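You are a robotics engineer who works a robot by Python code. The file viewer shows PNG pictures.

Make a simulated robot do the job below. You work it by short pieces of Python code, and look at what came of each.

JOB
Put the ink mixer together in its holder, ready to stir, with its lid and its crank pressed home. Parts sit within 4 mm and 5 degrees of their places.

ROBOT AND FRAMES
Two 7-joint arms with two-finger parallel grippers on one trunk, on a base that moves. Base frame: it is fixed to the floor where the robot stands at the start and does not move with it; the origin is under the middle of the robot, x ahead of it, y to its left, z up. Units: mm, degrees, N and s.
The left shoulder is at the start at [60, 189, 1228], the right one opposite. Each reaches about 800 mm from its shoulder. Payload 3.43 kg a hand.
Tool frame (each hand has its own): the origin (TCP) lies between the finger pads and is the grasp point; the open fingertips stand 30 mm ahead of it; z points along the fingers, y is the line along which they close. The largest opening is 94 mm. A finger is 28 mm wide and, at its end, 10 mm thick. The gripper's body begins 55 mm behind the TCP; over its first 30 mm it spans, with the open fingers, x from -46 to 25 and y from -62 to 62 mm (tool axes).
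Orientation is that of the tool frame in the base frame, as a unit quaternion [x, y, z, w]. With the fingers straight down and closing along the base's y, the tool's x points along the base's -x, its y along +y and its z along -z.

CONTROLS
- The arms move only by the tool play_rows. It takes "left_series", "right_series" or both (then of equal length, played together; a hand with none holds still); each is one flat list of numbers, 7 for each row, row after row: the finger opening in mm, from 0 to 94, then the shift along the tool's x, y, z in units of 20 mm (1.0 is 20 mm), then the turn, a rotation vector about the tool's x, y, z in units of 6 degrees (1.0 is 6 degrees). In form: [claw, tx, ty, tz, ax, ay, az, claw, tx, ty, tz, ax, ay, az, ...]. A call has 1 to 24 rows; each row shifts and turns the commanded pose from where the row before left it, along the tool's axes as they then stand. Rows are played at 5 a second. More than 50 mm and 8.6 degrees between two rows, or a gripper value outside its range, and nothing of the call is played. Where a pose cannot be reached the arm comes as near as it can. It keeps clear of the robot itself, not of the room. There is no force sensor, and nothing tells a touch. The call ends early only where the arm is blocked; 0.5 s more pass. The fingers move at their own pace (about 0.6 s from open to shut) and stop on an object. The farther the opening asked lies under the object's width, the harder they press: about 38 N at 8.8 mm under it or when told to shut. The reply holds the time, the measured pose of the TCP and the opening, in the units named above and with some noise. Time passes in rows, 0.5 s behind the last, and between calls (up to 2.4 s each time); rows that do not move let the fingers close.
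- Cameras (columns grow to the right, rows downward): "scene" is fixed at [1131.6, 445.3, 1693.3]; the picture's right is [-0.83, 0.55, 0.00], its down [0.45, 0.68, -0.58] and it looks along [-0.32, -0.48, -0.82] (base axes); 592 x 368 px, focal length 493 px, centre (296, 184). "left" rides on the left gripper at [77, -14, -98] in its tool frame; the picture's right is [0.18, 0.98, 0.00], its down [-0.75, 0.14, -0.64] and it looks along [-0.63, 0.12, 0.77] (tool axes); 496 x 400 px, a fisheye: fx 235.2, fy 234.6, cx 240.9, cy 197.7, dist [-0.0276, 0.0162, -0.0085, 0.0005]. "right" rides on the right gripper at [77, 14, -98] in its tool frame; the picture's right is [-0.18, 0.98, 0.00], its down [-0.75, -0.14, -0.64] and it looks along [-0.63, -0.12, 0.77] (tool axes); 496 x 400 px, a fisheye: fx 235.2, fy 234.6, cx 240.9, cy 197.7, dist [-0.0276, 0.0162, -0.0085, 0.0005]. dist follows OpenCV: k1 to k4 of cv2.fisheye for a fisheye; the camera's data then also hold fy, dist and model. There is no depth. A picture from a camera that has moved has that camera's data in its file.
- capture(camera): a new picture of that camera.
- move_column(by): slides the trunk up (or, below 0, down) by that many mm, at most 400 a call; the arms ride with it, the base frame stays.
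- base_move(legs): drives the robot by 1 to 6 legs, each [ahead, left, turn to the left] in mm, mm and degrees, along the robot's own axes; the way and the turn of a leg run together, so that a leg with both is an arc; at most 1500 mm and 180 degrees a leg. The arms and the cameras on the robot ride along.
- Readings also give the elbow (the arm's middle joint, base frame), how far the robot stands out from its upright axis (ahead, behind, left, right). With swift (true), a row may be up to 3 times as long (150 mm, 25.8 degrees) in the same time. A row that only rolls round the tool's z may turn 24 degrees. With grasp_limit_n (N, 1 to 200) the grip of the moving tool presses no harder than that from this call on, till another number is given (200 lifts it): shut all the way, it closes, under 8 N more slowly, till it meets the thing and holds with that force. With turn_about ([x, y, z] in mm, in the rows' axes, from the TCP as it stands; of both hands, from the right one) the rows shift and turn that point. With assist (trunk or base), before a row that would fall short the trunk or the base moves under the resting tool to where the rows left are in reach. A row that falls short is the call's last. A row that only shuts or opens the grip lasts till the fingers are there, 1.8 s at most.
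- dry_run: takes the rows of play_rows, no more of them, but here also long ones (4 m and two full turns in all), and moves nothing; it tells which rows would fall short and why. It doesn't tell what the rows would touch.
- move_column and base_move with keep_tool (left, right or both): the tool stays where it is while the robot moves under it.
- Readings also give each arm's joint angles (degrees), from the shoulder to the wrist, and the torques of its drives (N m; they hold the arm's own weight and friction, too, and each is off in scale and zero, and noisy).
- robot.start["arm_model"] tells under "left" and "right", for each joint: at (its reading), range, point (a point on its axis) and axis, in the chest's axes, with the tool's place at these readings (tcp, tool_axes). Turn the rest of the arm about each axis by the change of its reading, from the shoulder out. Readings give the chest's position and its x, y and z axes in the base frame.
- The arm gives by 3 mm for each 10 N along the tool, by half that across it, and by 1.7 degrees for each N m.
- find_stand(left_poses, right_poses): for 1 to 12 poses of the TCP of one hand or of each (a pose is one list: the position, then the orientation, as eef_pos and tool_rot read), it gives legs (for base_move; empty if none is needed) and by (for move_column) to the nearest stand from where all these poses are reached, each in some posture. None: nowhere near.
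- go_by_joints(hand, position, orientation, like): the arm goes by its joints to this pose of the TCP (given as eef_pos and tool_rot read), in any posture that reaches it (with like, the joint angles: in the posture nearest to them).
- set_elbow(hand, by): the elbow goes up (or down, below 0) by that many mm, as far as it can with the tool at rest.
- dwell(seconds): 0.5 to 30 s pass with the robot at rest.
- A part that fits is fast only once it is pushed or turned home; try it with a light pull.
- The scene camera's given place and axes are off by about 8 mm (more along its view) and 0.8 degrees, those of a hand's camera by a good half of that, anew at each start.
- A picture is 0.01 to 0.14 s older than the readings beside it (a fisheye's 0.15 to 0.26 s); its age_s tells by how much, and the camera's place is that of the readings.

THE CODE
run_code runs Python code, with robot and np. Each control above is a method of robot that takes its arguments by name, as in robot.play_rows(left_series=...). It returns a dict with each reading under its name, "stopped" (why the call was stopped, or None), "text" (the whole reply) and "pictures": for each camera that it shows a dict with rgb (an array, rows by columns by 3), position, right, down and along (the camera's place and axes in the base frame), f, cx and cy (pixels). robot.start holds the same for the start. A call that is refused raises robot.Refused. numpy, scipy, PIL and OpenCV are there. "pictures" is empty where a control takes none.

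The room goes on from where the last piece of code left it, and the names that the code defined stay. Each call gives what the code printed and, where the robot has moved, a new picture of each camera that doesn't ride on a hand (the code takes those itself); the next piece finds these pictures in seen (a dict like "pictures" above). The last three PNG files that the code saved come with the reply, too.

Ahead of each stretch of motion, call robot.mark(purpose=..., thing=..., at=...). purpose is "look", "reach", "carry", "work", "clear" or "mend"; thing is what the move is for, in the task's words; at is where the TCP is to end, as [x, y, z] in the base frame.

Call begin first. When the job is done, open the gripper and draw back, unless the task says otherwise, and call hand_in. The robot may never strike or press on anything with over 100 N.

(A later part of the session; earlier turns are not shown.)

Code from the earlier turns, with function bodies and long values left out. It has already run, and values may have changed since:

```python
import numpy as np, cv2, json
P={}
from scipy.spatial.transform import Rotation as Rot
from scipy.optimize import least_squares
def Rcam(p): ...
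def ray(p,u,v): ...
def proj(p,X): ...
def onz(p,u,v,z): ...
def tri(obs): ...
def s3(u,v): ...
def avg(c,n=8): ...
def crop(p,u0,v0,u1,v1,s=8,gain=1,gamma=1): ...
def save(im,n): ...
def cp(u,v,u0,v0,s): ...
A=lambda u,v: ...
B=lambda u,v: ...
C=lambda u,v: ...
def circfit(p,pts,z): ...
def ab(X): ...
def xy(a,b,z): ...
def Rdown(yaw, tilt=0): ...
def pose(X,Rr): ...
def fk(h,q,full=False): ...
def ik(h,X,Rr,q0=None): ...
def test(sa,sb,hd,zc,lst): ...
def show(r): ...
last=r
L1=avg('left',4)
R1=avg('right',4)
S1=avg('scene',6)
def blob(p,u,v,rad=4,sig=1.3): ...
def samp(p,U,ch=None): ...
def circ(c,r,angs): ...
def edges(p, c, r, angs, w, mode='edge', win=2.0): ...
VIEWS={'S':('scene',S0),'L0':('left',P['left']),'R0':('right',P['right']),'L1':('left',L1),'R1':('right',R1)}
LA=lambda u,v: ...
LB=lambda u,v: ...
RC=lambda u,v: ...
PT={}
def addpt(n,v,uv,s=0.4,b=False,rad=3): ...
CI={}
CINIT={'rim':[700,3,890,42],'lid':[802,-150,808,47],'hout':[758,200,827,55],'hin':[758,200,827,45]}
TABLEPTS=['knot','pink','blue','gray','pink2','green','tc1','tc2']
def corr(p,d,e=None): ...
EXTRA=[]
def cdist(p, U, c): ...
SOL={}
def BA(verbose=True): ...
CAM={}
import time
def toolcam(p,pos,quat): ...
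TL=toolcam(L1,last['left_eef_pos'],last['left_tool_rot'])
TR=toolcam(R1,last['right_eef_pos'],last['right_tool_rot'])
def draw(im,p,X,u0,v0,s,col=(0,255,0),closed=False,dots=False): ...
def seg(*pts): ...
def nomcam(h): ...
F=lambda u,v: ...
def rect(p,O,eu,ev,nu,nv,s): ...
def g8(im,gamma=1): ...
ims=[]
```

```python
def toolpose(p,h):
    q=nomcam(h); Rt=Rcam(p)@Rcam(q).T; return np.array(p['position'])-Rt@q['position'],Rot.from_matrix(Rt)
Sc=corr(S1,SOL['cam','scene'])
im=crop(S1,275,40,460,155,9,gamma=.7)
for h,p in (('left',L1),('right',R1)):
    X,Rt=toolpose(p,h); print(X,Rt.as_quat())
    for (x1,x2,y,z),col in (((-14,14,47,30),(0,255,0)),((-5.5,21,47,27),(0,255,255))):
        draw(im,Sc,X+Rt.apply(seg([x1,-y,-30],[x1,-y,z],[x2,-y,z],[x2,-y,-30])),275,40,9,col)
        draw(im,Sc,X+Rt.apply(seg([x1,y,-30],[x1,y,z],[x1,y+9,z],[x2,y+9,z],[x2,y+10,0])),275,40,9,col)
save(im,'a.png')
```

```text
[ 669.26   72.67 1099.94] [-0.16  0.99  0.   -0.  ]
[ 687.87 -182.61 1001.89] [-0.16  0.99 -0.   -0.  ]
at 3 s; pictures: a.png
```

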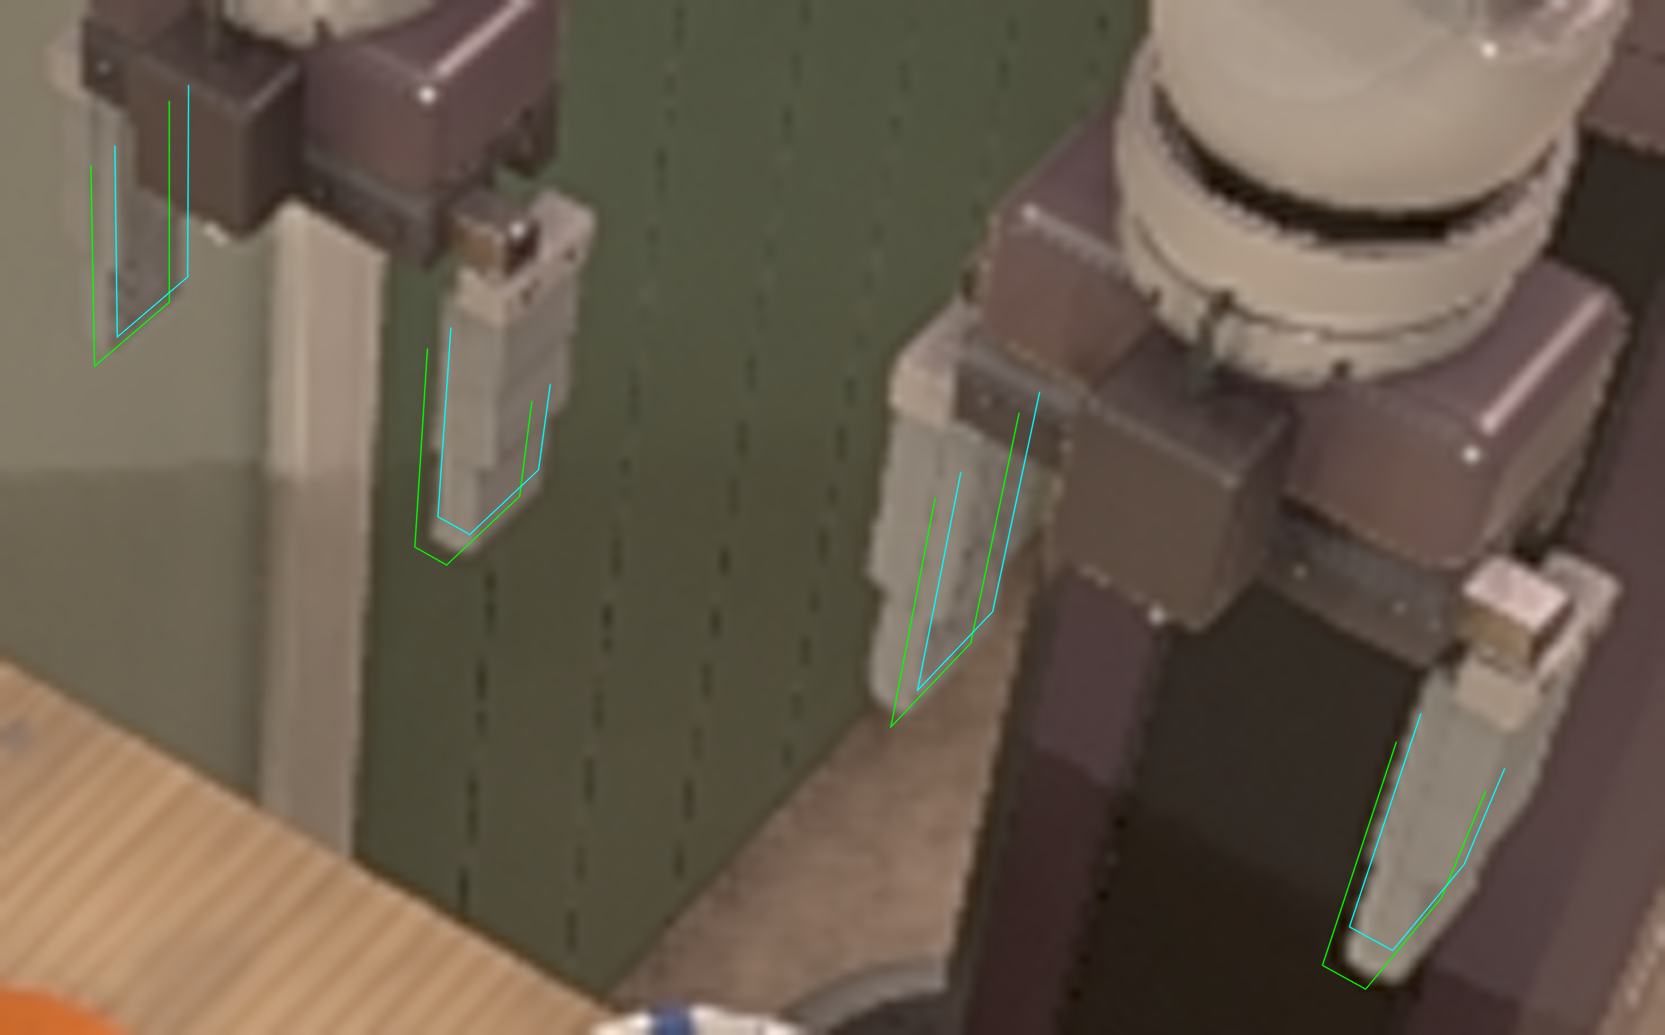

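```python
import scipy.sparse
# vectorised helpers for speed
def rays(p,U):
    U=np.atleast_2d(U).astype(float)
    if p.get('model')=='fisheye':
        x=(U[:,0]-p['cx'])/p['f']; y=(U[:,1]-p['cy'])/p['fy']; td=np.hypot(x,y); t=td; k=p['dist']
        for i in range(6): t=td/(1+k[0]*t**2+k[1]*t**4+k[2]*t**6+k[3]*t**8)
        d=np.c_[x/td*np.sin(t),y/td*np.sin(t),np.cos(t)]
    else: d=np.c_[(U[:,0]-p['cx'])/p['f'],(U[:,1]-p['cy'])/p['f'],np.ones(len(U))]
    return d@Rcam(p).T
def Rcam(p):
    if 'R' in p: return p['R']
    M=np.array([p['right'],p['down'],p['along']],float).T; U,S,Vt=np.linalg.svd(M); return U@Vt
def corr(p,d,e=None):
    Rr=Rcam(p); q=dict(p); pos=np.array(p['position'])+Rr@d[:3]; R2=Rr@cv2.Rodrigues(np.radians(d[3:]))[0]
    if e is not None: pos=pos+e[:3]; R2=cv2.Rodrigues(np.radians(e[3:]))[0]@R2
    q['position']=pos; q['right'],q['down'],q['along']=R2.T; q['R']=R2; return q
def onzs(p,U,z):
    d=rays(p,U); return p['position']+d*((z-p['position'][2])/d[:,2])[:,None]
def cdist(p,U,c):
    U=np.asarray(U); X=onzs(p,U,c[2]); an=np.degrees(np.arctan2(X[:,1]-c[1],X[:,0]-c[0])); n=len(an)
    Q=proj(p,circ(c,c[3],np.r_[an,an+.2])); T=Q[n:]-Q[:n]; Q=Q[:n]; T/=np.linalg.norm(T,axis=1)[:,None]
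    return (U-Q)[:,0]*T[:,1]-(U-Q)[:,1]*T[:,0]
NOM={h:corr(nomcam(h),np.zeros(6)) for h in('left','right')}
FT={'left':np.array([F(*q) for q in[(405,128),(1337,287),(400,355),(1256,488)]]),'right':np.array([F(*q) for q in[(388,266),(1302,120),(466,462),(1304,342)]])}
CI['fing']={}; CINIT['fing']=[7,13.7,48,30]   # x centre, half width, half gap, tip z
def fingres(D,Cc):
    xc,w,g,z=D['ci','fing']; X=np.array([[xc+w,-g,z],[xc+w,g,z],[xc-w,-g,z],[xc-w,g,z]]); out=[(D['ci','fing']-[6,13.7,47.5,30])/[4,.5,1,.7]]
    for h in FT: out.append(((proj(corr(NOM[h],D['cam',h]),X)-FT[h])/.5).ravel())
    return np.concatenate(out)
EXTRA.append(fingres); PT['pink2'].pop('R1'); PT.pop('pink2'); TABLEPTS.remove('pink2')
al=np.arange(0,360,10.)
for v in('S','L1','R1'):
    c=SOL['ci','rim']; U=edges(CAM[v],c,c[3],al,[1,1,1],'ridge',1.5)
    if v=='R1': U=U[U[:,0]>370]; U=U[~((U[:,0]<392)&(U[:,1]>157))]
    d=cdist(CAM[v],U,c); U=U[np.abs(d)<1]; CI['rim'][v]=(U,.5); print(v,len(U),d.std())
t=time.time();BA();print(time.time()-t)
c=SOL['ci','rim']; zt=SOL['zt',''][0]; ims=[]
for v,u0,v0,w,s in(('S',322,145,62,9),('L1',142,42,84,7),('R1',330,88,102,6)):
    im=crop(CAM[v],u0,v0,u0+w,v0+w+12,s)
    for z,r in((c[2],43),(c[2]-30,43),(c[2]-60,43),(zt+20,43),(zt,33)): draw(im,CAM[v],circ([c[0],c[1],z],r,np.arange(0,360,6.)),u0,v0,s,dots=True)
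    ims.append(cv2.resize(im,(600,700)))
save(np.hstack(ims),'a.png')
```

```text
S 35 0.22428369126115366
L1 34 0.21251608312120476
R1 23 0.39195608845417207
('cam', 'scene') [ 1.82 -5.87  2.58  0.03  0.04 -0.46] [3.13 3.8  3.02 0.2  0.17 0.13]
('cam', 'left') [-1.18 -0.22  3.46  0.19  0.02  0.16] [0.56 1.62 1.8  0.18 0.13 0.11]
('cam', 'right') [-0.96  0.76  0.27 -0.36  0.02 -0.47] [0.55 1.64 1.8  0.2  0.15 0.12]
('pt', 'knot') [ 904.37 -116.13  798.1 ] [2.1  1.13 2.29]
('pt', 'pink') [ 882.18 -256.23  798.12] [2.15 1.39 2.29]
('pt', 'blue') [ 715.04 -271.85  798.12] [1.99 1.33 2.3 ]
('pt', 'gray') [684.37  67.45 798.07] [1.92 0.92 2.3 ]
('pt', 'green') [664.74 211.42 798.07] [1.96 1.14 2.29]
('pt', 'hole') [ 798.39 -151.44  834.09] [1.96 1.   2.21]
('pt', 's1') [719.04 128.43 806.15] [1.92 0.97 2.38]
('pt', 's2') [684.89 228.95 806.88] [1.94 1.11 2.37]
('pt', 's4') [819.26 164.04 806.57] [1.93 1.11 2.39]
('pt', 'tc1') [512.28 247.79 798.08] [2.16 1.32 2.29]
('pt', 'tc2') [ 736.97 -389.39  798.08] [2.26 2.09 2.3 ]
('pt', 'c1') [712.79 114.63 807.04] [2.11 1.3  3.17]
('pt', 'c2') [670.52 235.95 804.49] [2.09 1.51 2.72]
('pt', 'c4') [833.6  157.35 805.05] [2.2  1.46 3.05]
('pt', 'hub') [862.09 288.17 833.52] [2.22 1.65 2.97]
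('pt', 'knob') [880.64 236.49 861.38] [2.2  1.56 2.81]
('ci', 'rim') [694.08  -1.61 893.13  41.48] [1.8  0.75 1.97 0.16]
('ci', 'lid') [ 798.37 -151.39  812.8    47.22] [1.96 1.01 2.32 0.36]
('ci', 'hout') [752.1  196.58 832.71  55.18] [1.89 1.06 2.32 0.37]
('ci', 'hin') [752.13 196.61 830.7   43.87] [1.89 1.07 2.33 0.36]
('ci', 'fing') [ 5.68 13.35 47.91 29.93] [1.93 0.21 0.61 0.68]
('zt', '') [798.09] [2.28]
cost 28.65315412673725 292 [('lid/L1', 2.0)]
11.58123779296875
at 3 s; pictures: a.png
```

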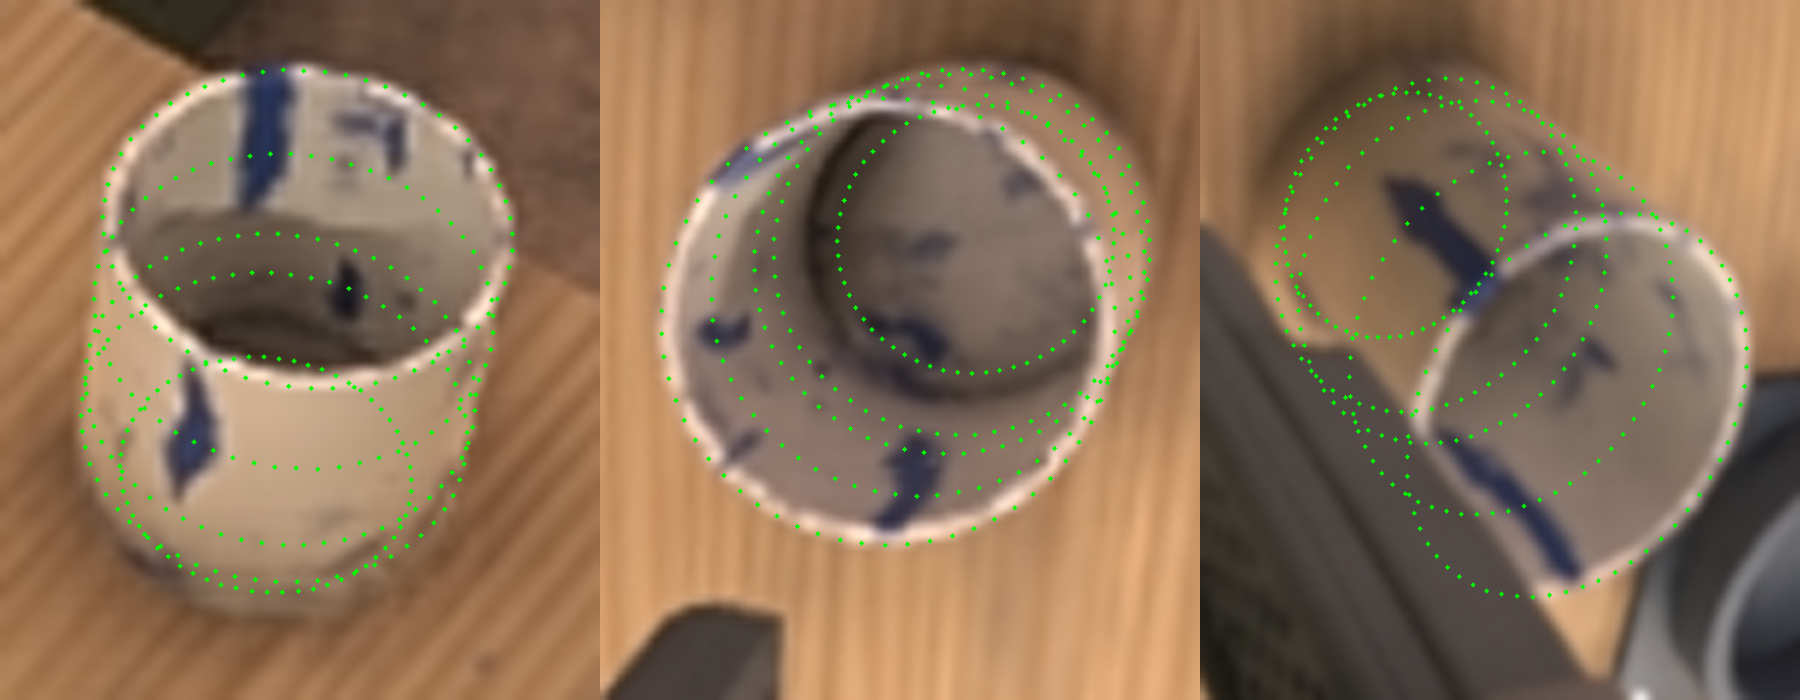

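```python
from scipy.interpolate import PchipInterpolator
CMD={'left':toolpose(L1,'left'),'right':toolpose(R1,'right')}; GR={'left':94.,'right':94.}
def plan(h,wps,v=36,w=7.0,n=None,round_=35):
    # wps: list of (X,Rot,grip); smooth path with rounded corners
    X0,R0=CMD[h]; Xs=[np.array(X0,float)];Rs=[R0];Gs=[GR[h]]
    for X,Rr,g in wps: Xs.append(np.array(X,float));Rs.append(Rs[-1] if Rr is None else Rr);Gs.append(Gs[-1] if g is None else g)
    rv=[np.zeros(3)]+[(r*R0.inv()).as_rotvec(degrees=True) for r in Rs[1:]]
    Q=np.c_[np.array(Xs),np.array(rv),Gs]; sc=np.r_[[1/v]*3,[1/w]*3,0]
    ln=lambda d:np.maximum(np.linalg.norm(d[...,:3],axis=-1)/v,np.linalg.norm(d[...,3:6],axis=-1)/w)
    pts=[Q[0]]
    for i in range(1,len(Q)-1):
        a,b=Q[i-1]-Q[i],Q[i+1]-Q[i]; la,lb=np.linalg.norm(a[:3])+1e-6,np.linalg.norm(b[:3])+1e-6
        p0=Q[i]+a*min(.5,round_/la); p2=Q[i]+b*min(.5,round_/lb)
        for t in np.linspace(0,1,15): pts.append((1-t)**2*p0+2*t*(1-t)*Q[i]+t*t*p2)
    pts.append(Q[-1]); pts=np.array(pts); s=np.r_[0,np.cumsum(ln(np.diff(pts,axis=0))+1e-9)]
    if n is None: n=max(2,int(np.ceil(s[-1]+1.2)))
    wt=np.ones(n)
    if n>=3: wt[0]=.55; wt[-1]=.4
    if n>=6: wt[-1]=.3; wt[-2]=.75; wt[0]=.5
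    u=np.cumsum(wt)/wt.sum()*s[-1]
    Z=np.array([np.interp(u,s,pts[:,k]) for k in range(7)]).T
    return [(z[:3],Rot.from_rotvec(z[3:6],degrees=True)*R0,z[6]) for z in Z]
def torows(h,ps):
    X,Rr=CMD[h]; rows=[]
    for Y,Rn,g in ps:
        rows+= [float(np.clip(g,0,94))]+list(map(float,Rr.inv().apply(Y-X)/20))+list(map(float,(Rr.inv()*Rn).as_rotvec(degrees=True)/6)); X,Rr=Y,Rn
    return rows
def play(dry=False,**kw):
    global last
    ps={h:kw.pop(h) for h in('left','right') if h in kw}; n=max(len(p) for p in ps.values())
    for h in ps: ps[h]=list(ps[h])+[ps[h][-1]]*(n-len(ps[h]))
    args={h+'_series':torows(h,ps[h]) for h in ps}
    if dry: r=robot.dry_run(**args); print(n,'rows:',r['text']); return r
    r=robot.play_rows(**args,**kw); last=r
    for h in ps: CMD[h]=ps[h][-1][:2]; GR[h]=ps[h][-1][2]
    print(n,'rows; stopped',r['stopped'],'t',r['time'])
    for h in ps:
        X,Rt=toolpose(robot.capture(camera=h)['pictures'][h],h)
        print(h,'cmd',CMD[h][0],'cam-err',X-CMD[h][0],(Rt*CMD[h][1].inv()).as_rotvec(degrees=True),'read-err',np.array(r[h+'_eef_pos'])-CMD[h][0],'w',r[h+'_gripper_width'],'\n  q',r[h+'_joint angles'],'tq',r[h+'_joint torques'])
    return r
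def hold(h,g,n=1): return [(CMD[h][0],CMD[h][1],g)]*n
def view(name,h,n=4):
    p=avg(h,n); VIEWS[name]=(h,p); CAM[name]=corr(p,SOL['cam',h]); return CAM[name]
cup=SOL['ci','rim'].copy(); Rc=Rdown(-10)
Xc=np.array([cup[0],cup[1],950])-Rc.apply([5,0,0])
ps=plan('left',[(Xc+[0,0,45],Rc,94),(Xc,Rc,94)])
play(dry=True,left=ps)
robot.mark(purpose='reach',thing='mixer cup',at=[float(Xc[0]),float(Xc[1]),890.])
r=play(left=ps); print(r['text'])
p=view('L2','left'); im=crop(p,60,30,460,280,4,gamma=.8)
draw(im,p,circ(cup,cup[3],np.arange(0,360,6.)),60,30,4,dots=True)
c=SOL['ci','hout']; draw(im,p,circ(c,c[3],np.arange(0,360,6.)),60,30,4,dots=True)
save(im,'a.png')
```

```text
7 rows: every row is in reach
7 rows; stopped None t 5.5
left cmd [699.    -2.48 950.  ] cam-err [ 0.39 -2.09  0.69] [-0.3   0.15  0.31] read-err [-0.1   0.08  1.9 ] w 94.0 
  q [-22.3, 37.2, 22.0, 103.7, 1.1, 17.1, -6.8] tq [-0.33, -12.48, -7.72, -1.8, 0.01, 0.05, -0.09]
time: 5.5
left_eef_pos: [698.9, -2.4, 951.9]
left_tool_rot: [0.085, 0.996, -0.003, -0.001]
left_gripper_width: 94.0
left_joint angles: [-22.3, 37.2, 22.0, 103.7, 1.1, 17.1, -6.8]
left_joint torques: [-0.33, -12.48, -7.72, -1.8, 0.01, 0.05, -0.09]
left_elbow: [586.3, 3.8, 1404.8]
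right_eef_pos: [689.4, -183.5, 1003.1]
right_tool_rot: [-0.159, 0.987, -0.001, 0.0]
right_gripper_width: 93.8
right_joint angles: [-14.9, 17.9, 28.0, 121.9, 0.0, 12.2, 14.9]
right_joint torques: [-0.12, -9.46, -7.46, -2.19, -0.03, 0.07, 0.01]
right_elbow: [613.8, -231.5, 1463.2]
left joints allow a turn about the tool's z of: [160.0, -170.0]
trunk travel left (down, up): [-800.0, 190.0]
robot x, y, heading: [339.3, -173.3, 18.1]
stands out: [447.0, 259.0, 274.0, 269.0]
chest position: [340.3, -174.5, 1226.8]
chest axes: [[0.9494, 0.3142, -0.0015], [-0.3142, 0.9494, 0.0002], [0.0015, 0.0003, 1.0]]
at 6 s; pictures: scene, a.png
```

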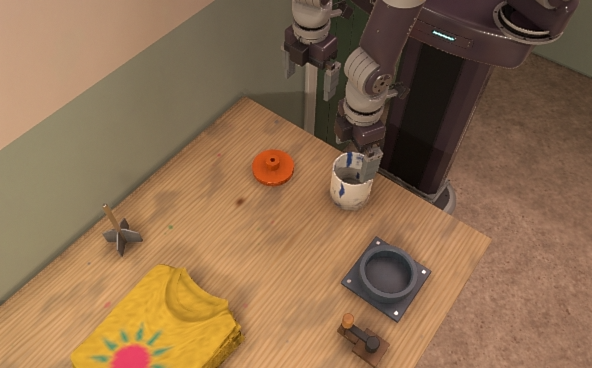

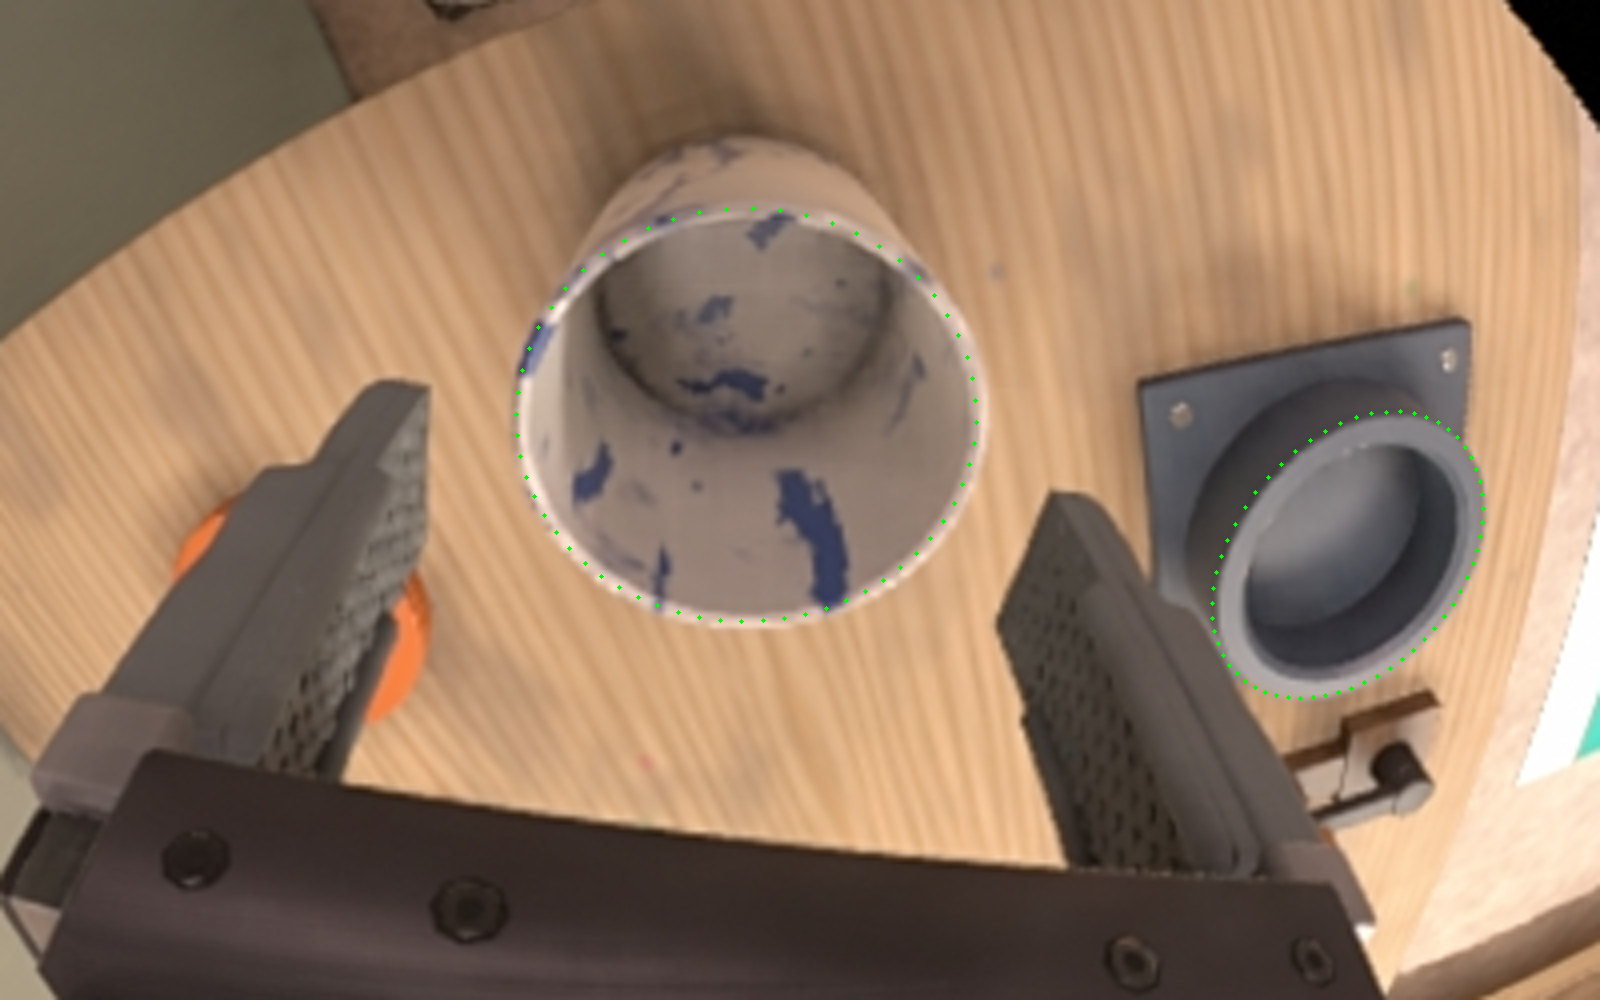

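```python
p=robot.capture(camera='right')['pictures']['right']; print(p['position'],R1['position'],p['along']*100,R1['along']*100)
def autopts(v,names,rad=3):
    for n in names:
        u=proj(CAM[v],SOL['pt',n])[0]; b=blob(CAM[v],*u,rad=rad); print(n,np.array(b)-u); addpt(n,v,b,.3)
def autocirc(n,v,angs,w,mode='edge',win=2.,sig=.5,tol=1.):
    c=SOL['ci',n]; U=edges(CAM[v],c,c[3],np.array(angs,float),w,mode,win)
    s=least_squares(lambda t:np.r_[cdist(CAM[v],U,t+c),t*.05],np.zeros(4),loss='soft_l1',f_scale=.3); d=s.fun[:-4]
    U=U[np.abs(d)<tol]; CI[n][v]=(U,sig); print(n,v,len(U),d[np.abs(d)<tol].std().round(2),s.x); return U
autopts('L2',['gray','green','s1','s2'],4)
U1=autocirc('rim','L2',al,[1,1,1],'ridge',3)
U2=autocirc('hout','L2',np.arange(-40,130,10),[1,.5,-1],'edge',2.5)
U3=autocirc('hout','S',np.arange(130,420,10),[-1,-1,-1],'edge',1.5)
U4=autocirc('hout','L1',np.arange(140,270,10),[-1,-1,-1],'edge',1.5)
U5=edges(CAM['L1'],SOL['ci','hout'],55.2,np.arange(-5,45,10.),[1,.5,-1],'edge',1.5); CI['hout']['L1']=(np.r_[U4,U5],.5)
U6=edges(CAM['L2'],SOL['ci','hout'],55.2,np.arange(170,290,10.),[-1,-1,-1],'edge',2.5); CI['hout']['L2']=(np.r_[U2,U6],.5)
addpt('hub','L2',cp(1412,793,60,30,4),.7)
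BA()
for v in('L1','R1','L2'): print(v,SOL['view',v])
im=crop(CAM['L2'],330,95,440,245,9,gamma=.7)
for u in CI['hout']['L2'][0]: cv2.circle(im,tuple(((u-[330,95]+.5)*9).astype(int)),2,(255,0,0),-1)
c=SOL['ci','hin']; draw(im,CAM['L2'],circ(c,c[3],al),330,95,9,dots=True);c=SOL['ci','hout']; draw(im,CAM['L2'],circ(c,c[3],al),330,95,9,dots=True)
save(im,'a.png')
```

```text
[ 610.3 -193.7 1099.9] [ 610.  -193.4 1100. ] [ 63.41   8.43 -76.86] [ 63.43   8.4  -76.85]
gray [0.93 0.08]
green [0.95 0.7 ]
s1 [ 0.7 -0.5]
s2 [ 0.25 -0.07]
rim L2 30 0.35 [0.69 1.36 0.4  0.09]
hout L2 14 0.23 [-0.06  0.68  0.64  0.12]
hout S 25 0.29 [-0.4  -0.26  0.23 -0.31]
hout L1 13 0.13 [ 0.34  0.16  0.21 -0.02]
('cam', 'scene') [ 0.03 -6.22  1.53 -0.04  0.09 -0.47] [2.91 3.7  2.84 0.19 0.16 0.13]
('cam', 'left') [-1.69  0.78  4.12  0.13  0.09  0.18] [0.44 1.39 1.68 0.13 0.11 0.1 ]
('cam', 'right') [-0.76  1.96  0.94 -0.38  0.05 -0.44] [0.52 1.39 1.68 0.18 0.14 0.11]
('pt', 'knot') [ 905.91 -115.24  798.77] [1.72 0.87 2.12]
('pt', 'pink') [ 883.71 -255.21  798.77] [1.78 1.11 2.12]
('pt', 'blue') [ 716.62 -270.82  798.78] [1.59 1.06 2.13]
('pt', 'gray') [685.64  67.94 798.67] [1.47 0.65 2.12]
('pt', 'green') [666.36 212.2  798.8 ] [1.53 0.97 2.11]
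('pt', 'hole') [ 799.96 -150.54  834.75] [1.55 0.73 2.09]
('pt', 's1') [720.11 128.96 806.06] [1.49 0.77 2.15]
('pt', 's2') [686.13 229.38 806.91] [1.52 0.95 2.12]
('pt', 's4') [820.83 164.63 807.47] [1.54 0.93 2.2 ]
('pt', 'tc1') [513.66 248.2  798.72] [1.79 1.21 2.12]
('pt', 'tc2') [ 738.4  -388.18  798.73] [1.9  1.81 2.13]
('pt', 'c1') [714.33 115.25 807.72] [1.76 1.17 3.06]
('pt', 'c2') [672.1  236.54 805.4 ] [1.74 1.39 2.58]
('pt', 'c4') [835.1  157.99 805.78] [1.87 1.32 2.9 ]
('pt', 'hub') [863.22 288.74 833.21] [1.83 1.48 2.45]
('pt', 'knob') [882.11 237.04 862.12] [1.88 1.43 2.66]
('ci', 'rim') [695.7   -0.92 893.95  41.43] [1.4  0.49 1.89 0.15]
('ci', 'lid') [ 799.95 -150.49  813.47   47.19] [1.56 0.74 2.19 0.35]
('ci', 'hout') [753.54 197.02 834.05  54.85] [1.48 0.87 2.03 0.21]
('ci', 'hin') [753.59 197.07 831.62  43.84] [1.49 0.89 2.18 0.36]
('ci', 'fing') [ 4.13 13.38 48.02 29.97] [1.53 0.21 0.62 0.68]
('zt', '') [798.75] [2.11]
cost 46.910552462514595 399 [('lid/L1', 2.0), ('hout/S', 2.1)]
L1 [0.13 0.38 0.34 0.01 0.04 0.01]
R1 [ 0.35  0.13 -0.14  0.   -0.03  0.01]
L2 [-0.43 -0.39 -0.16  0.01 -0.03 -0.03]
at 6 s; pictures: a.png
```

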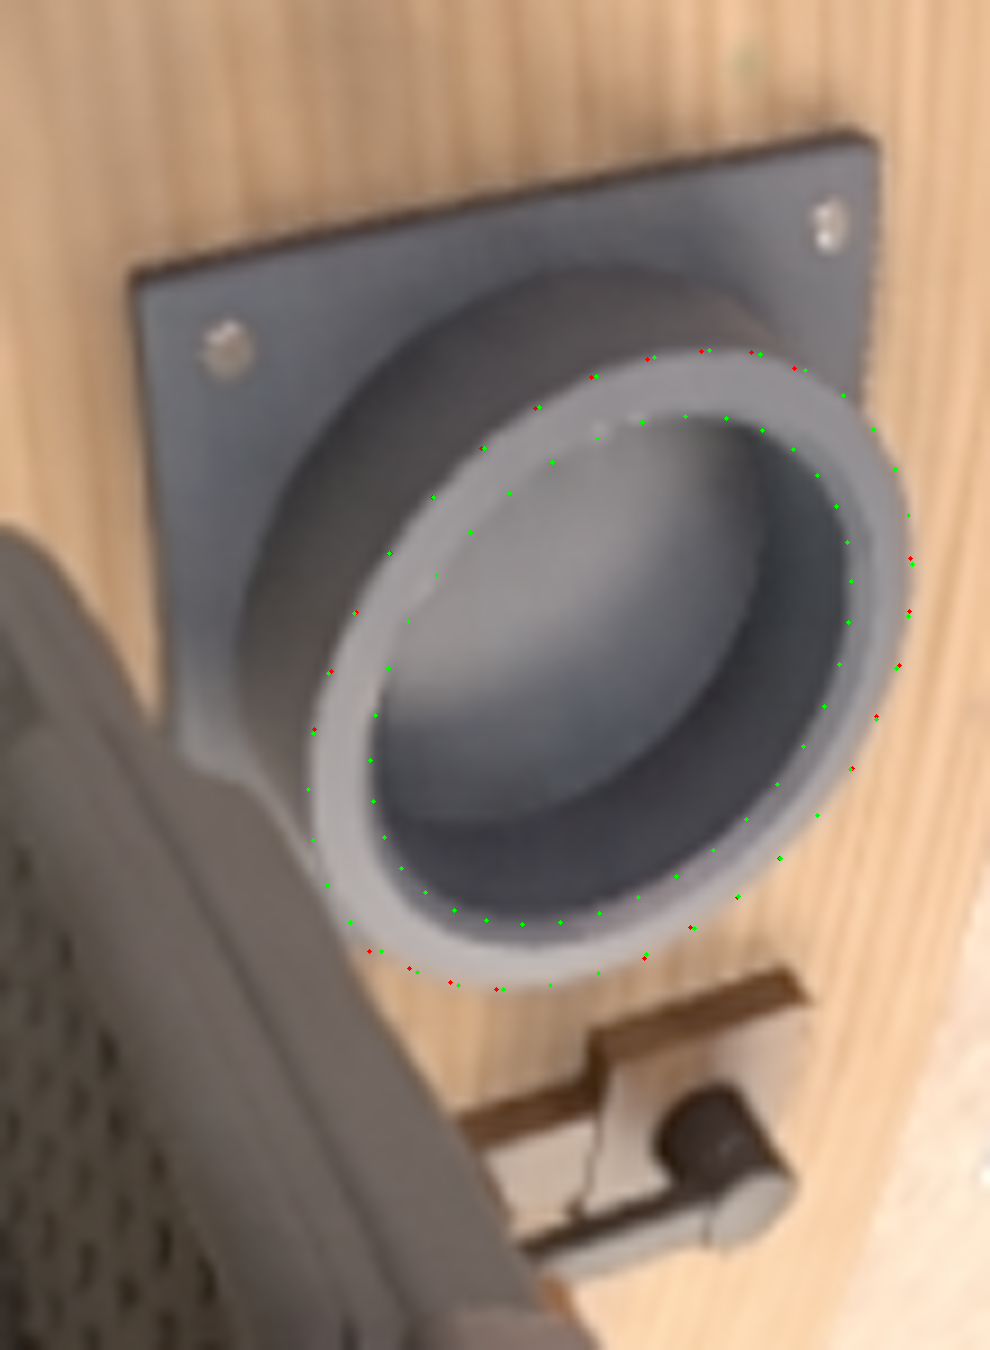

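```python
def actual(h): return toolpose(robot.capture(camera=h)['pictures'][h],h)
def comp(h,X,Rr):
    Xa,Ra=actual(h); return np.array(X,float)-(Xa-CMD[h][0]),(CMD[h][1]*Ra.inv())*Rr
cup=SOL['ci','rim'].copy()
Xg,Rg=comp('left',np.array([cup[0],cup[1],884])-Rc.apply([3,0,0]),Rc)
ps=plan('left',[(Xg+[0,0,48],Rg,94),(Xg,Rg,94)],v=22,round_=8)
ps+=[(Xg,Rg,77)]*2
r=play(left=ps)
p=view('L3','left'); Xa,Ra=actual('left')
im=crop(p,60,30,460,300,4,gamma=.8)
draw(im,p,circ(cup,cup[3],np.arange(0,360,6.)),60,30,4,dots=True)
save(im,'a.png')
```

```text
7 rows; stopped None t 7.6
left cmd [698.26   0.64 883.31] cam-err [-2.45 -0.78  1.14] [-0.24  0.12  0.17] read-err [-1.56 -0.64  2.79] w 87.3 
  q [-22.0, 47.1, 25.2, 97.6, -0.5, 10.1, -6.1] tq [-0.19, -13.2, -7.63, -1.46, 0.0, 0.05, -0.1]
at 8 s; pictures: scene, a.png
```

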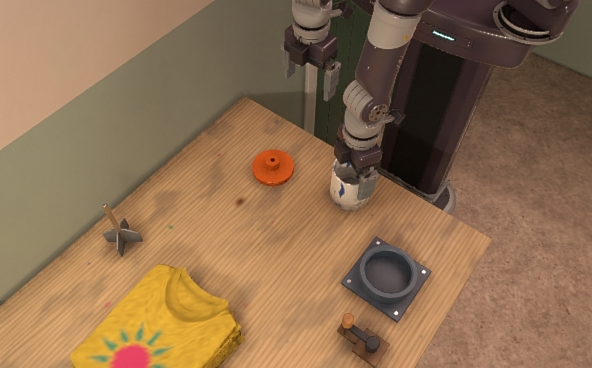

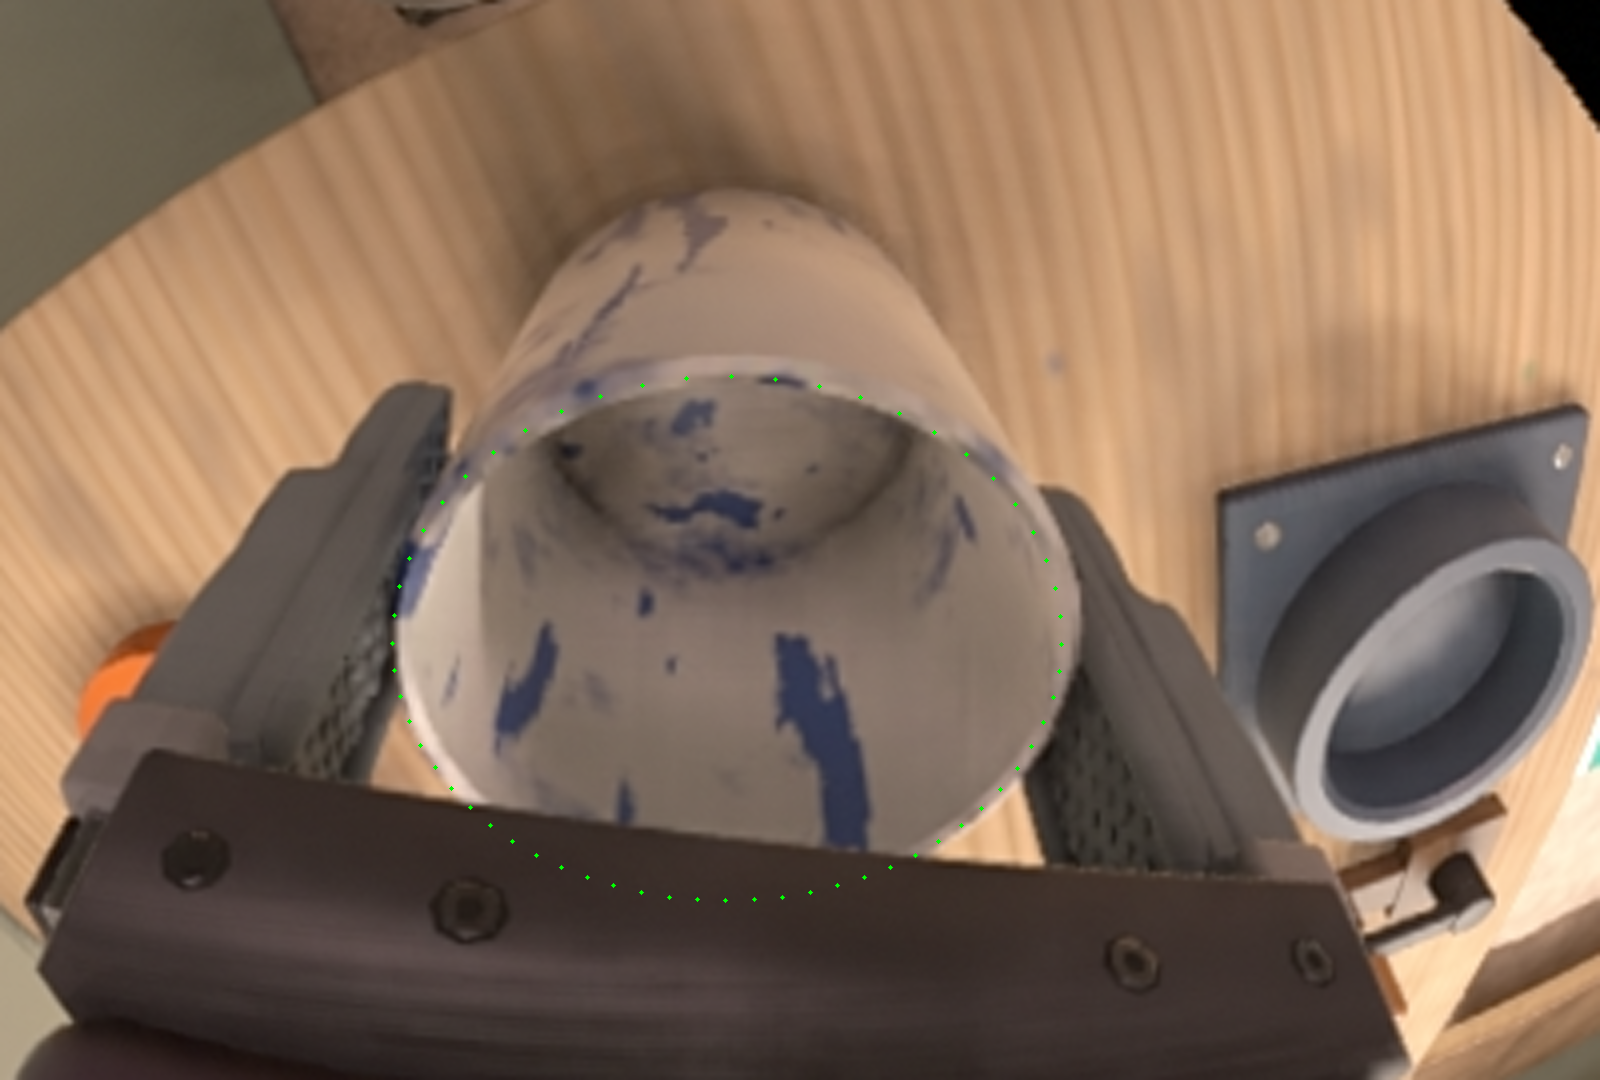

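```python
autopts('L3',['gray','green','s1','s2'],4)
U2=autocirc('hout','L3',np.arange(-30,110,10),[1,.5,-1],'edge',3)
U6=edges(CAM['L3'],SOL['ci','hout'],55,np.arange(170,290,10.),[-1,-1,-1],'edge',3); CI['hout']['L3']=(np.r_[U2,U6],.5)
addpt('hub','L3',cp(1470,903,60,30,4),.7)
BA(False)
for v in('L1','R1','L2','L3'): print(v,SOL['view',v])
print(SOL['cam','left'],SOL['ci','hout'],SOL['ci','rim'],SOL['ci','fing'])
p=CAM['L3']; cup=SOL['ci','rim']
im=crop(p,150,65,340,255,8,gamma=1.1)
for dr in(-1.5,1.5): draw(im,p,circ(cup,cup[3]+dr,np.arange(0,360,6.)),150,65,8,dots=True)
for z in(800,812): draw(im,p,circ([cup[0],cup[1],z],43,np.arange(100,240,6.)),150,65,8,(0,0,255),dots=True)
save(im,'a.png')
```

```text
gray [ 1.3  -0.08]
green [ 0.58 -0.03]
s1 [1.5  0.75]
s2 [0.02 0.73]
hout L3 8 0.49 [-6.16  0.18 -1.91  5.38]
L1 [0.15 0.48 0.3  0.01 0.04 0.02]
R1 [ 0.43  0.15 -0.16  0.01 -0.03  0.01]
L2 [-0.39  0.12 -0.23  0.02 -0.02 -0.02]
L3 [-0.11 -0.83  0.09 -0.01 -0.   -0.04]
[-1.91  1.33  4.63  0.1   0.11  0.19] [754.29 197.62 834.04  54.83] [696.54  -0.49 893.83  41.44] [ 3.32 13.38 48.02 29.96]
at 8 s; pictures: a.png
```

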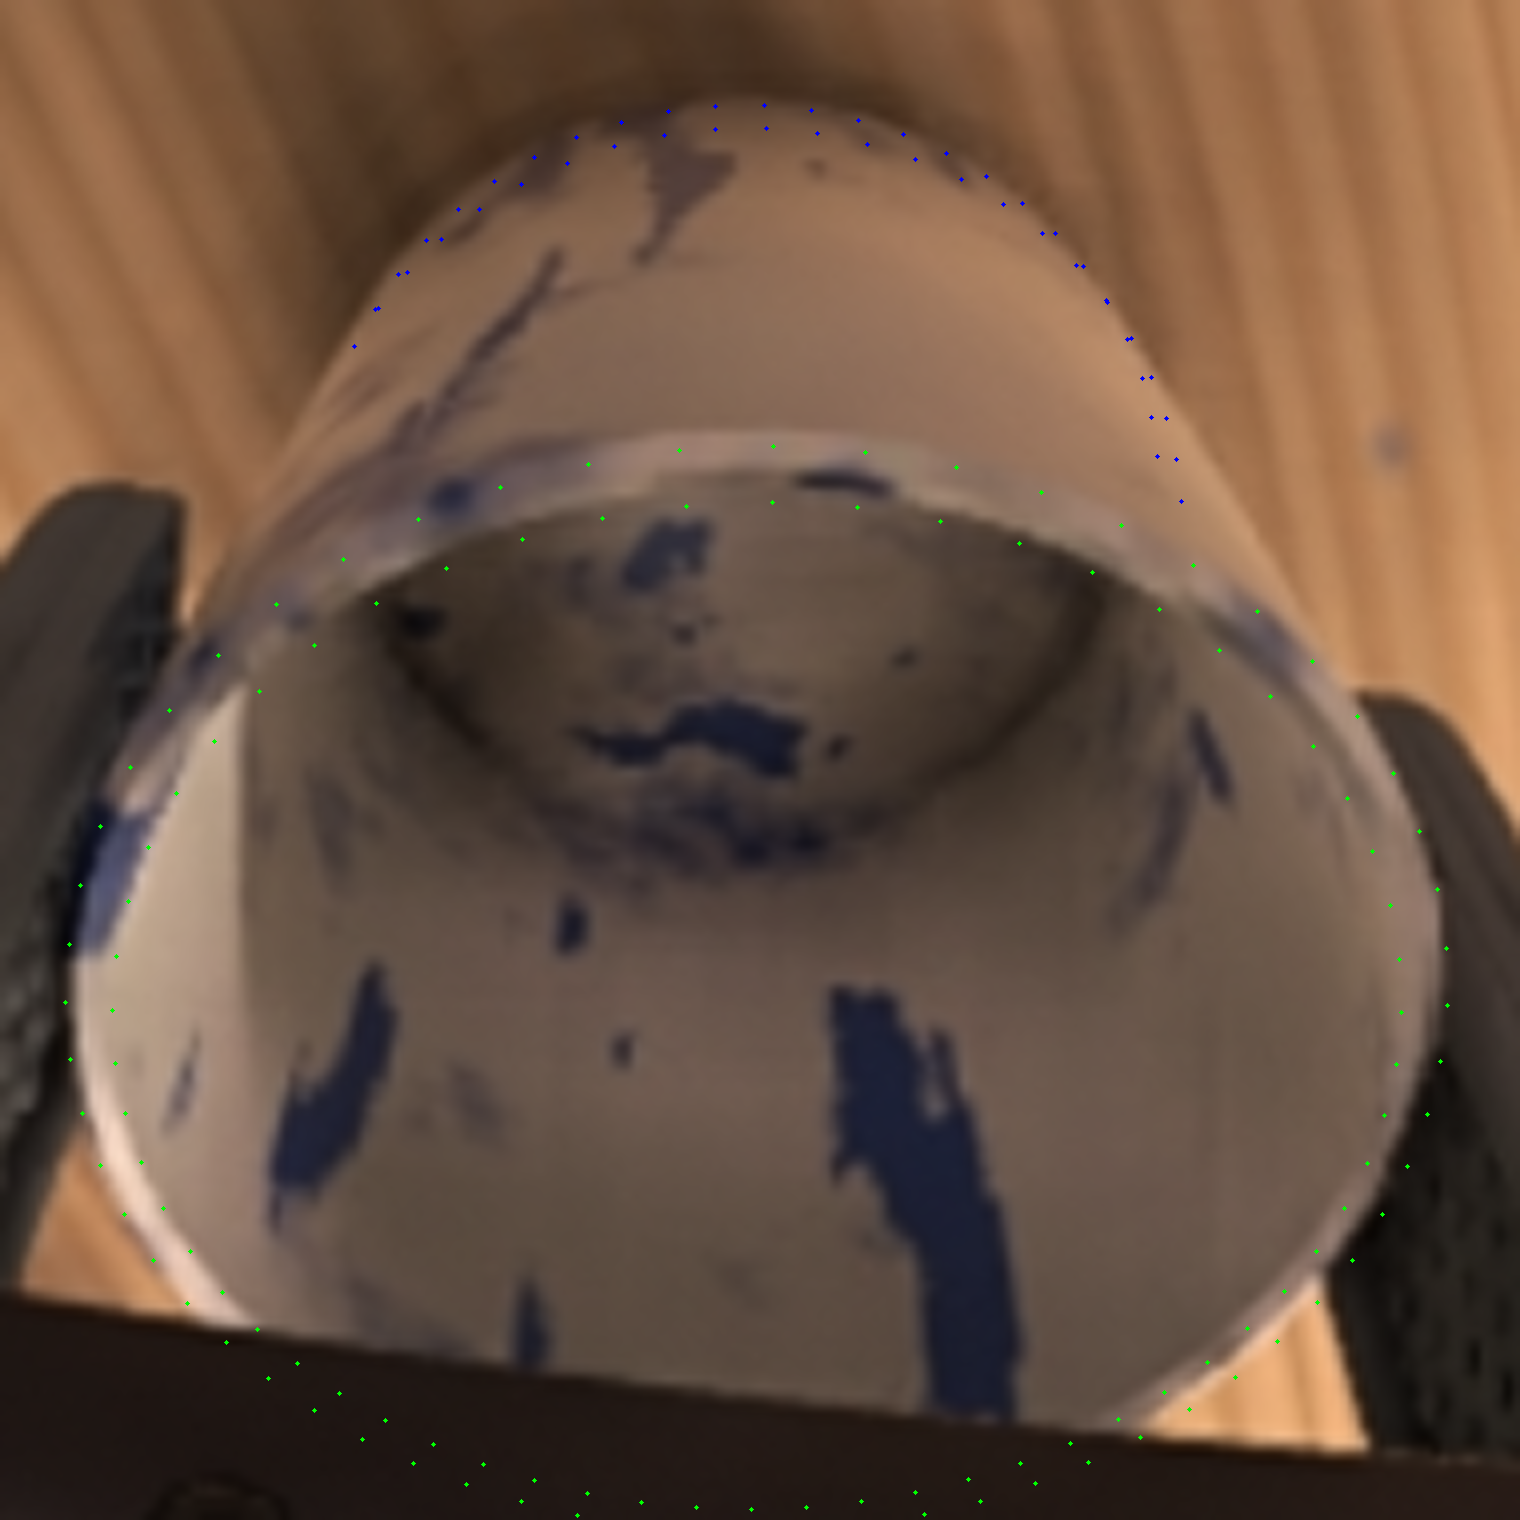

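```python
def vtool(v):
    h,p=VIEWS[v]; X,Rt=toolpose(p,h); e=SOL.get(('view',v),np.zeros(6)); 
    q=corr(NOM[h],SOL['cam',h]); Rt=Rot.from_matrix(CAM[v]['R']@q['R'].T); return CAM[v]['position']-Rt.apply(q['position']),Rt
X3,R3=vtool('L3'); print(X3)
cup_t=R3.inv().apply(np.array([696.0,-0.4,893.8])-X3); print(cup_t)
Hc=SOL['ci','hout'].copy()
Xh=np.array([Hc[0],Hc[1],842+95])-R3.apply(cup_t)
Xh2,Rh=comp('left',Xh,R3); X0=CMD['left'][0]
robot.mark(purpose='carry',thing='mixer cup',at=[float(Xh[0]),float(Xh[1]),890.])
ps=plan('left',[(X0+[0,0,68],Rh,None),(np.r_[Xh2[:2],X0[2]+68],Rh,None),(Xh2,Rh,None)],v=32,round_=40)
r=play(left=ps)
p=view('L4','left')
im=crop(p,100,20,400,260,5,gamma=.8)
draw(im,p,circ(Hc,Hc[3],np.arange(0,360,6.)),100,20,5,dots=True)
X4,R4=vtool('L4'); c4=X4+R4.apply(cup_t); print(c4,Hc)
draw(im,p,circ(c4,43,np.arange(0,360,6.)),100,20,5,(255,0,0),dots=True);draw(im,p,circ(c4-[0,0,95],43,np.arange(0,360,6.)),100,20,5,(0,0,255),dots=True)
save(im,'a.png')
```

```text
[695.7   -1.03 884.54]
[-0.19  0.69 -9.26]
10 rows; stopped None t 10.2
left cmd [756.43 197.77 926.6 ] cam-err [-0.31 -2.4   0.46] [-0.2   0.11  0.19] read-err [ 0.37 -1.17 -0.2 ] w 87.3 
  q [4.1, 52.9, 15.5, 81.5, -0.2, 30.1, -32.5] tq [-0.27, -15.21, -9.26, -3.35, 0.04, 0.07, -0.12]
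[756.42 196.   936.32] [754.29 197.62 834.04  54.83]
at 10 s; pictures: scene, a.png
```

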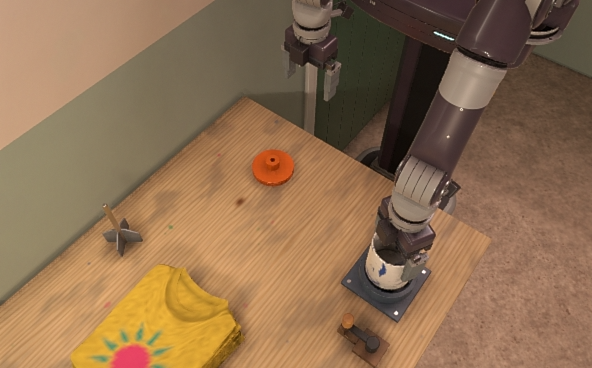

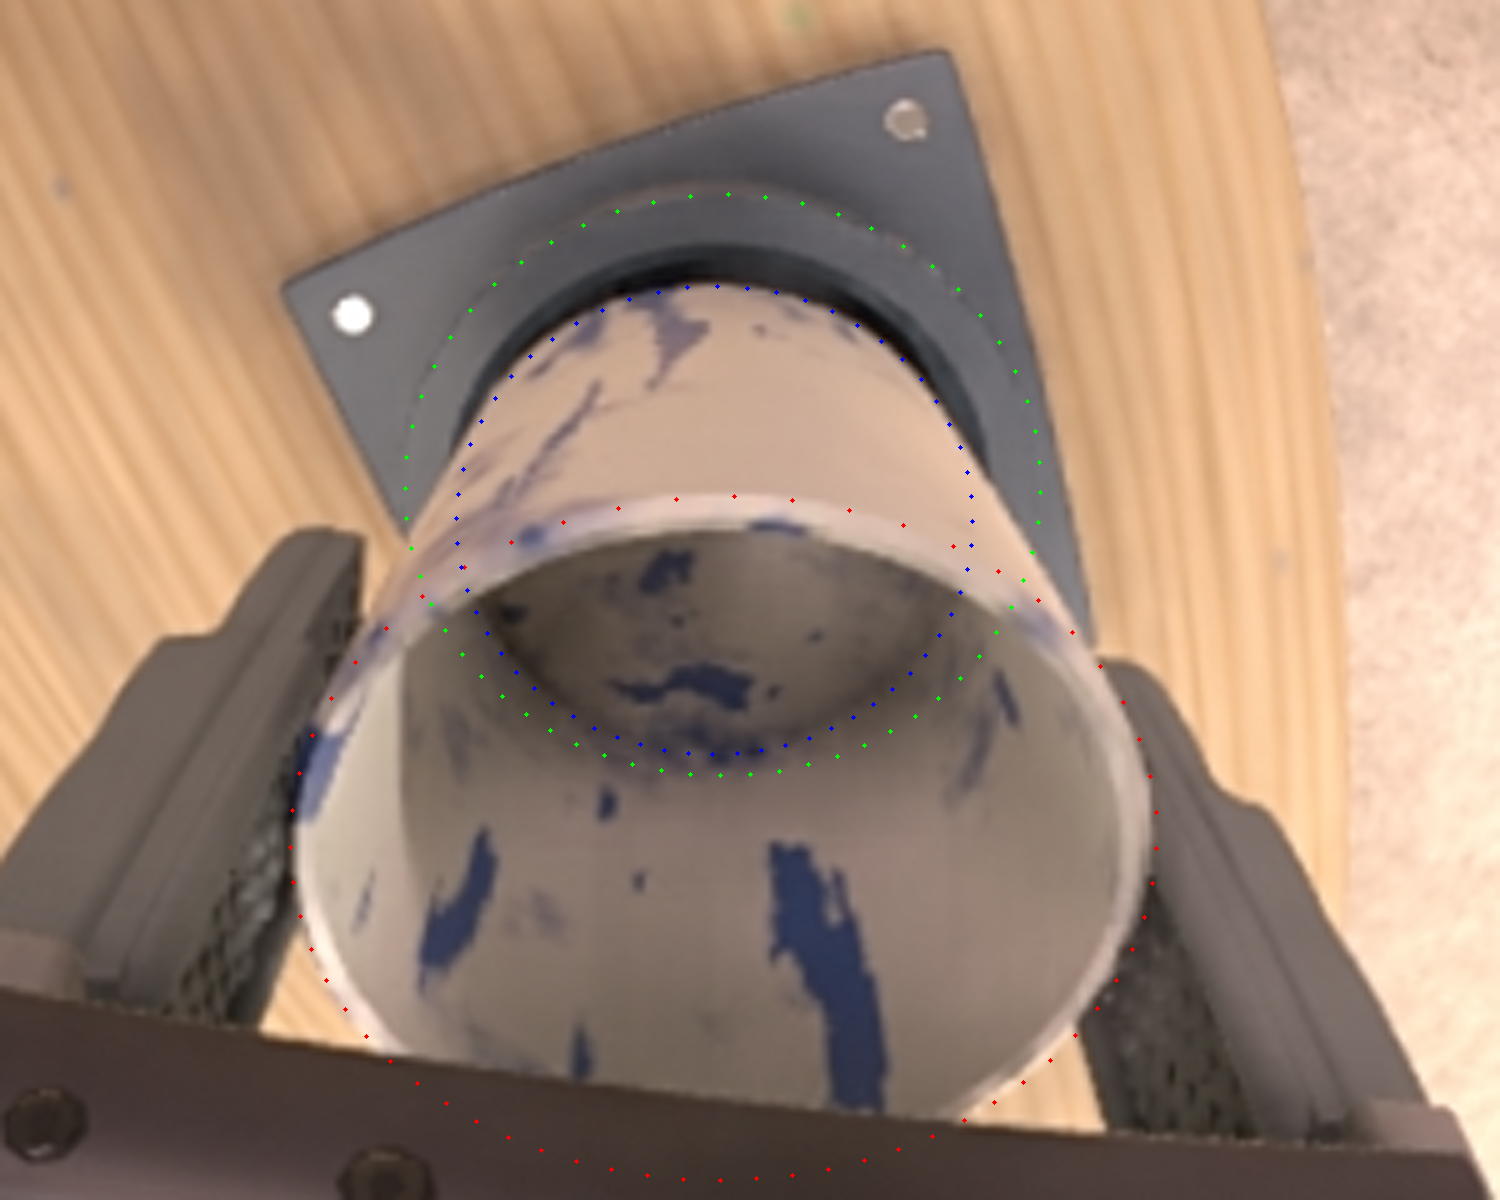

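```python
autopts('L4',['gray','green','s1','s2'],5)
CI['hout']['L3']=(np.r_[U6],.5)
BA(False)
print(SOL['view','L4'],SOL['cam','left'],SOL['ci','hout'],SOL['ci','fing'],SOL['pt','c1'],SOL['zt',''])
X3,R3=vtool('L3'); cup_t=R3.inv().apply(SOL['ci','rim'][:3]+[-.7,0,0]-X3)
X4,R4=vtool('L4'); c4=X4+R4.apply(cup_t); Hc=SOL['ci','hout'].copy(); d=Hc[:2]-c4[:2]; print(d,c4)
X0,R0=CMD['left']
ps=[(X0+[d[0]*.8,d[1]*.8,-2],R0,77),(X0+[d[0],d[1],-7],R0,77),(X0+[d[0],d[1],-12],R0,77),(X0+[d[0],d[1],-17],R0,77)]
r=play(left=ps)
p=view('L5','left')
im=crop(p,100,20,400,260,5,gamma=.8)
draw(im,p,circ(Hc,Hc[3],np.arange(0,360,6.)),100,20,5,dots=True)
X4,R4=vtool('L5'); c4=X4+R4.apply(cup_t); print(c4,Hc)
draw(im,p,circ(c4,43,np.arange(0,360,6.)),100,20,5,(255,0,0),dots=True)
save(im,'a.png')
```

```text
gray [-0.19  0.42]
green [-1.5 -1.5]
s1 [-0.1   1.06]
s2 [-1.5 -1.5]
[ 0.14  0.33  0.1   0.02 -0.01 -0.15] [-1.79  1.39  4.54  0.15  0.07  0.19] [753.71 196.99 834.36  54.75] [ 3.42 13.38 48.03 29.97] [714.68 115.32 808.01] [798.84]
[-2.4   1.12] [756.12 195.87 936.79]
4 rows; stopped None t 11.7
left cmd [754.03 198.88 909.6 ] cam-err [-0.82 -1.14  0.53] [-0.19  0.06  0.22] read-err [-0.63  0.62  1.5 ] w 87.3 
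  q [4.4, 54.9, 16.2, 80.6, -0.2, 28.1, -32.7] tq [-0.24, -15.47, -8.83, -2.43, 0.0, 0.35, -0.09]
[753.04 198.08 919.75] [753.71 196.99 834.36  54.75]
at 12 s; pictures: scene, a.png
```

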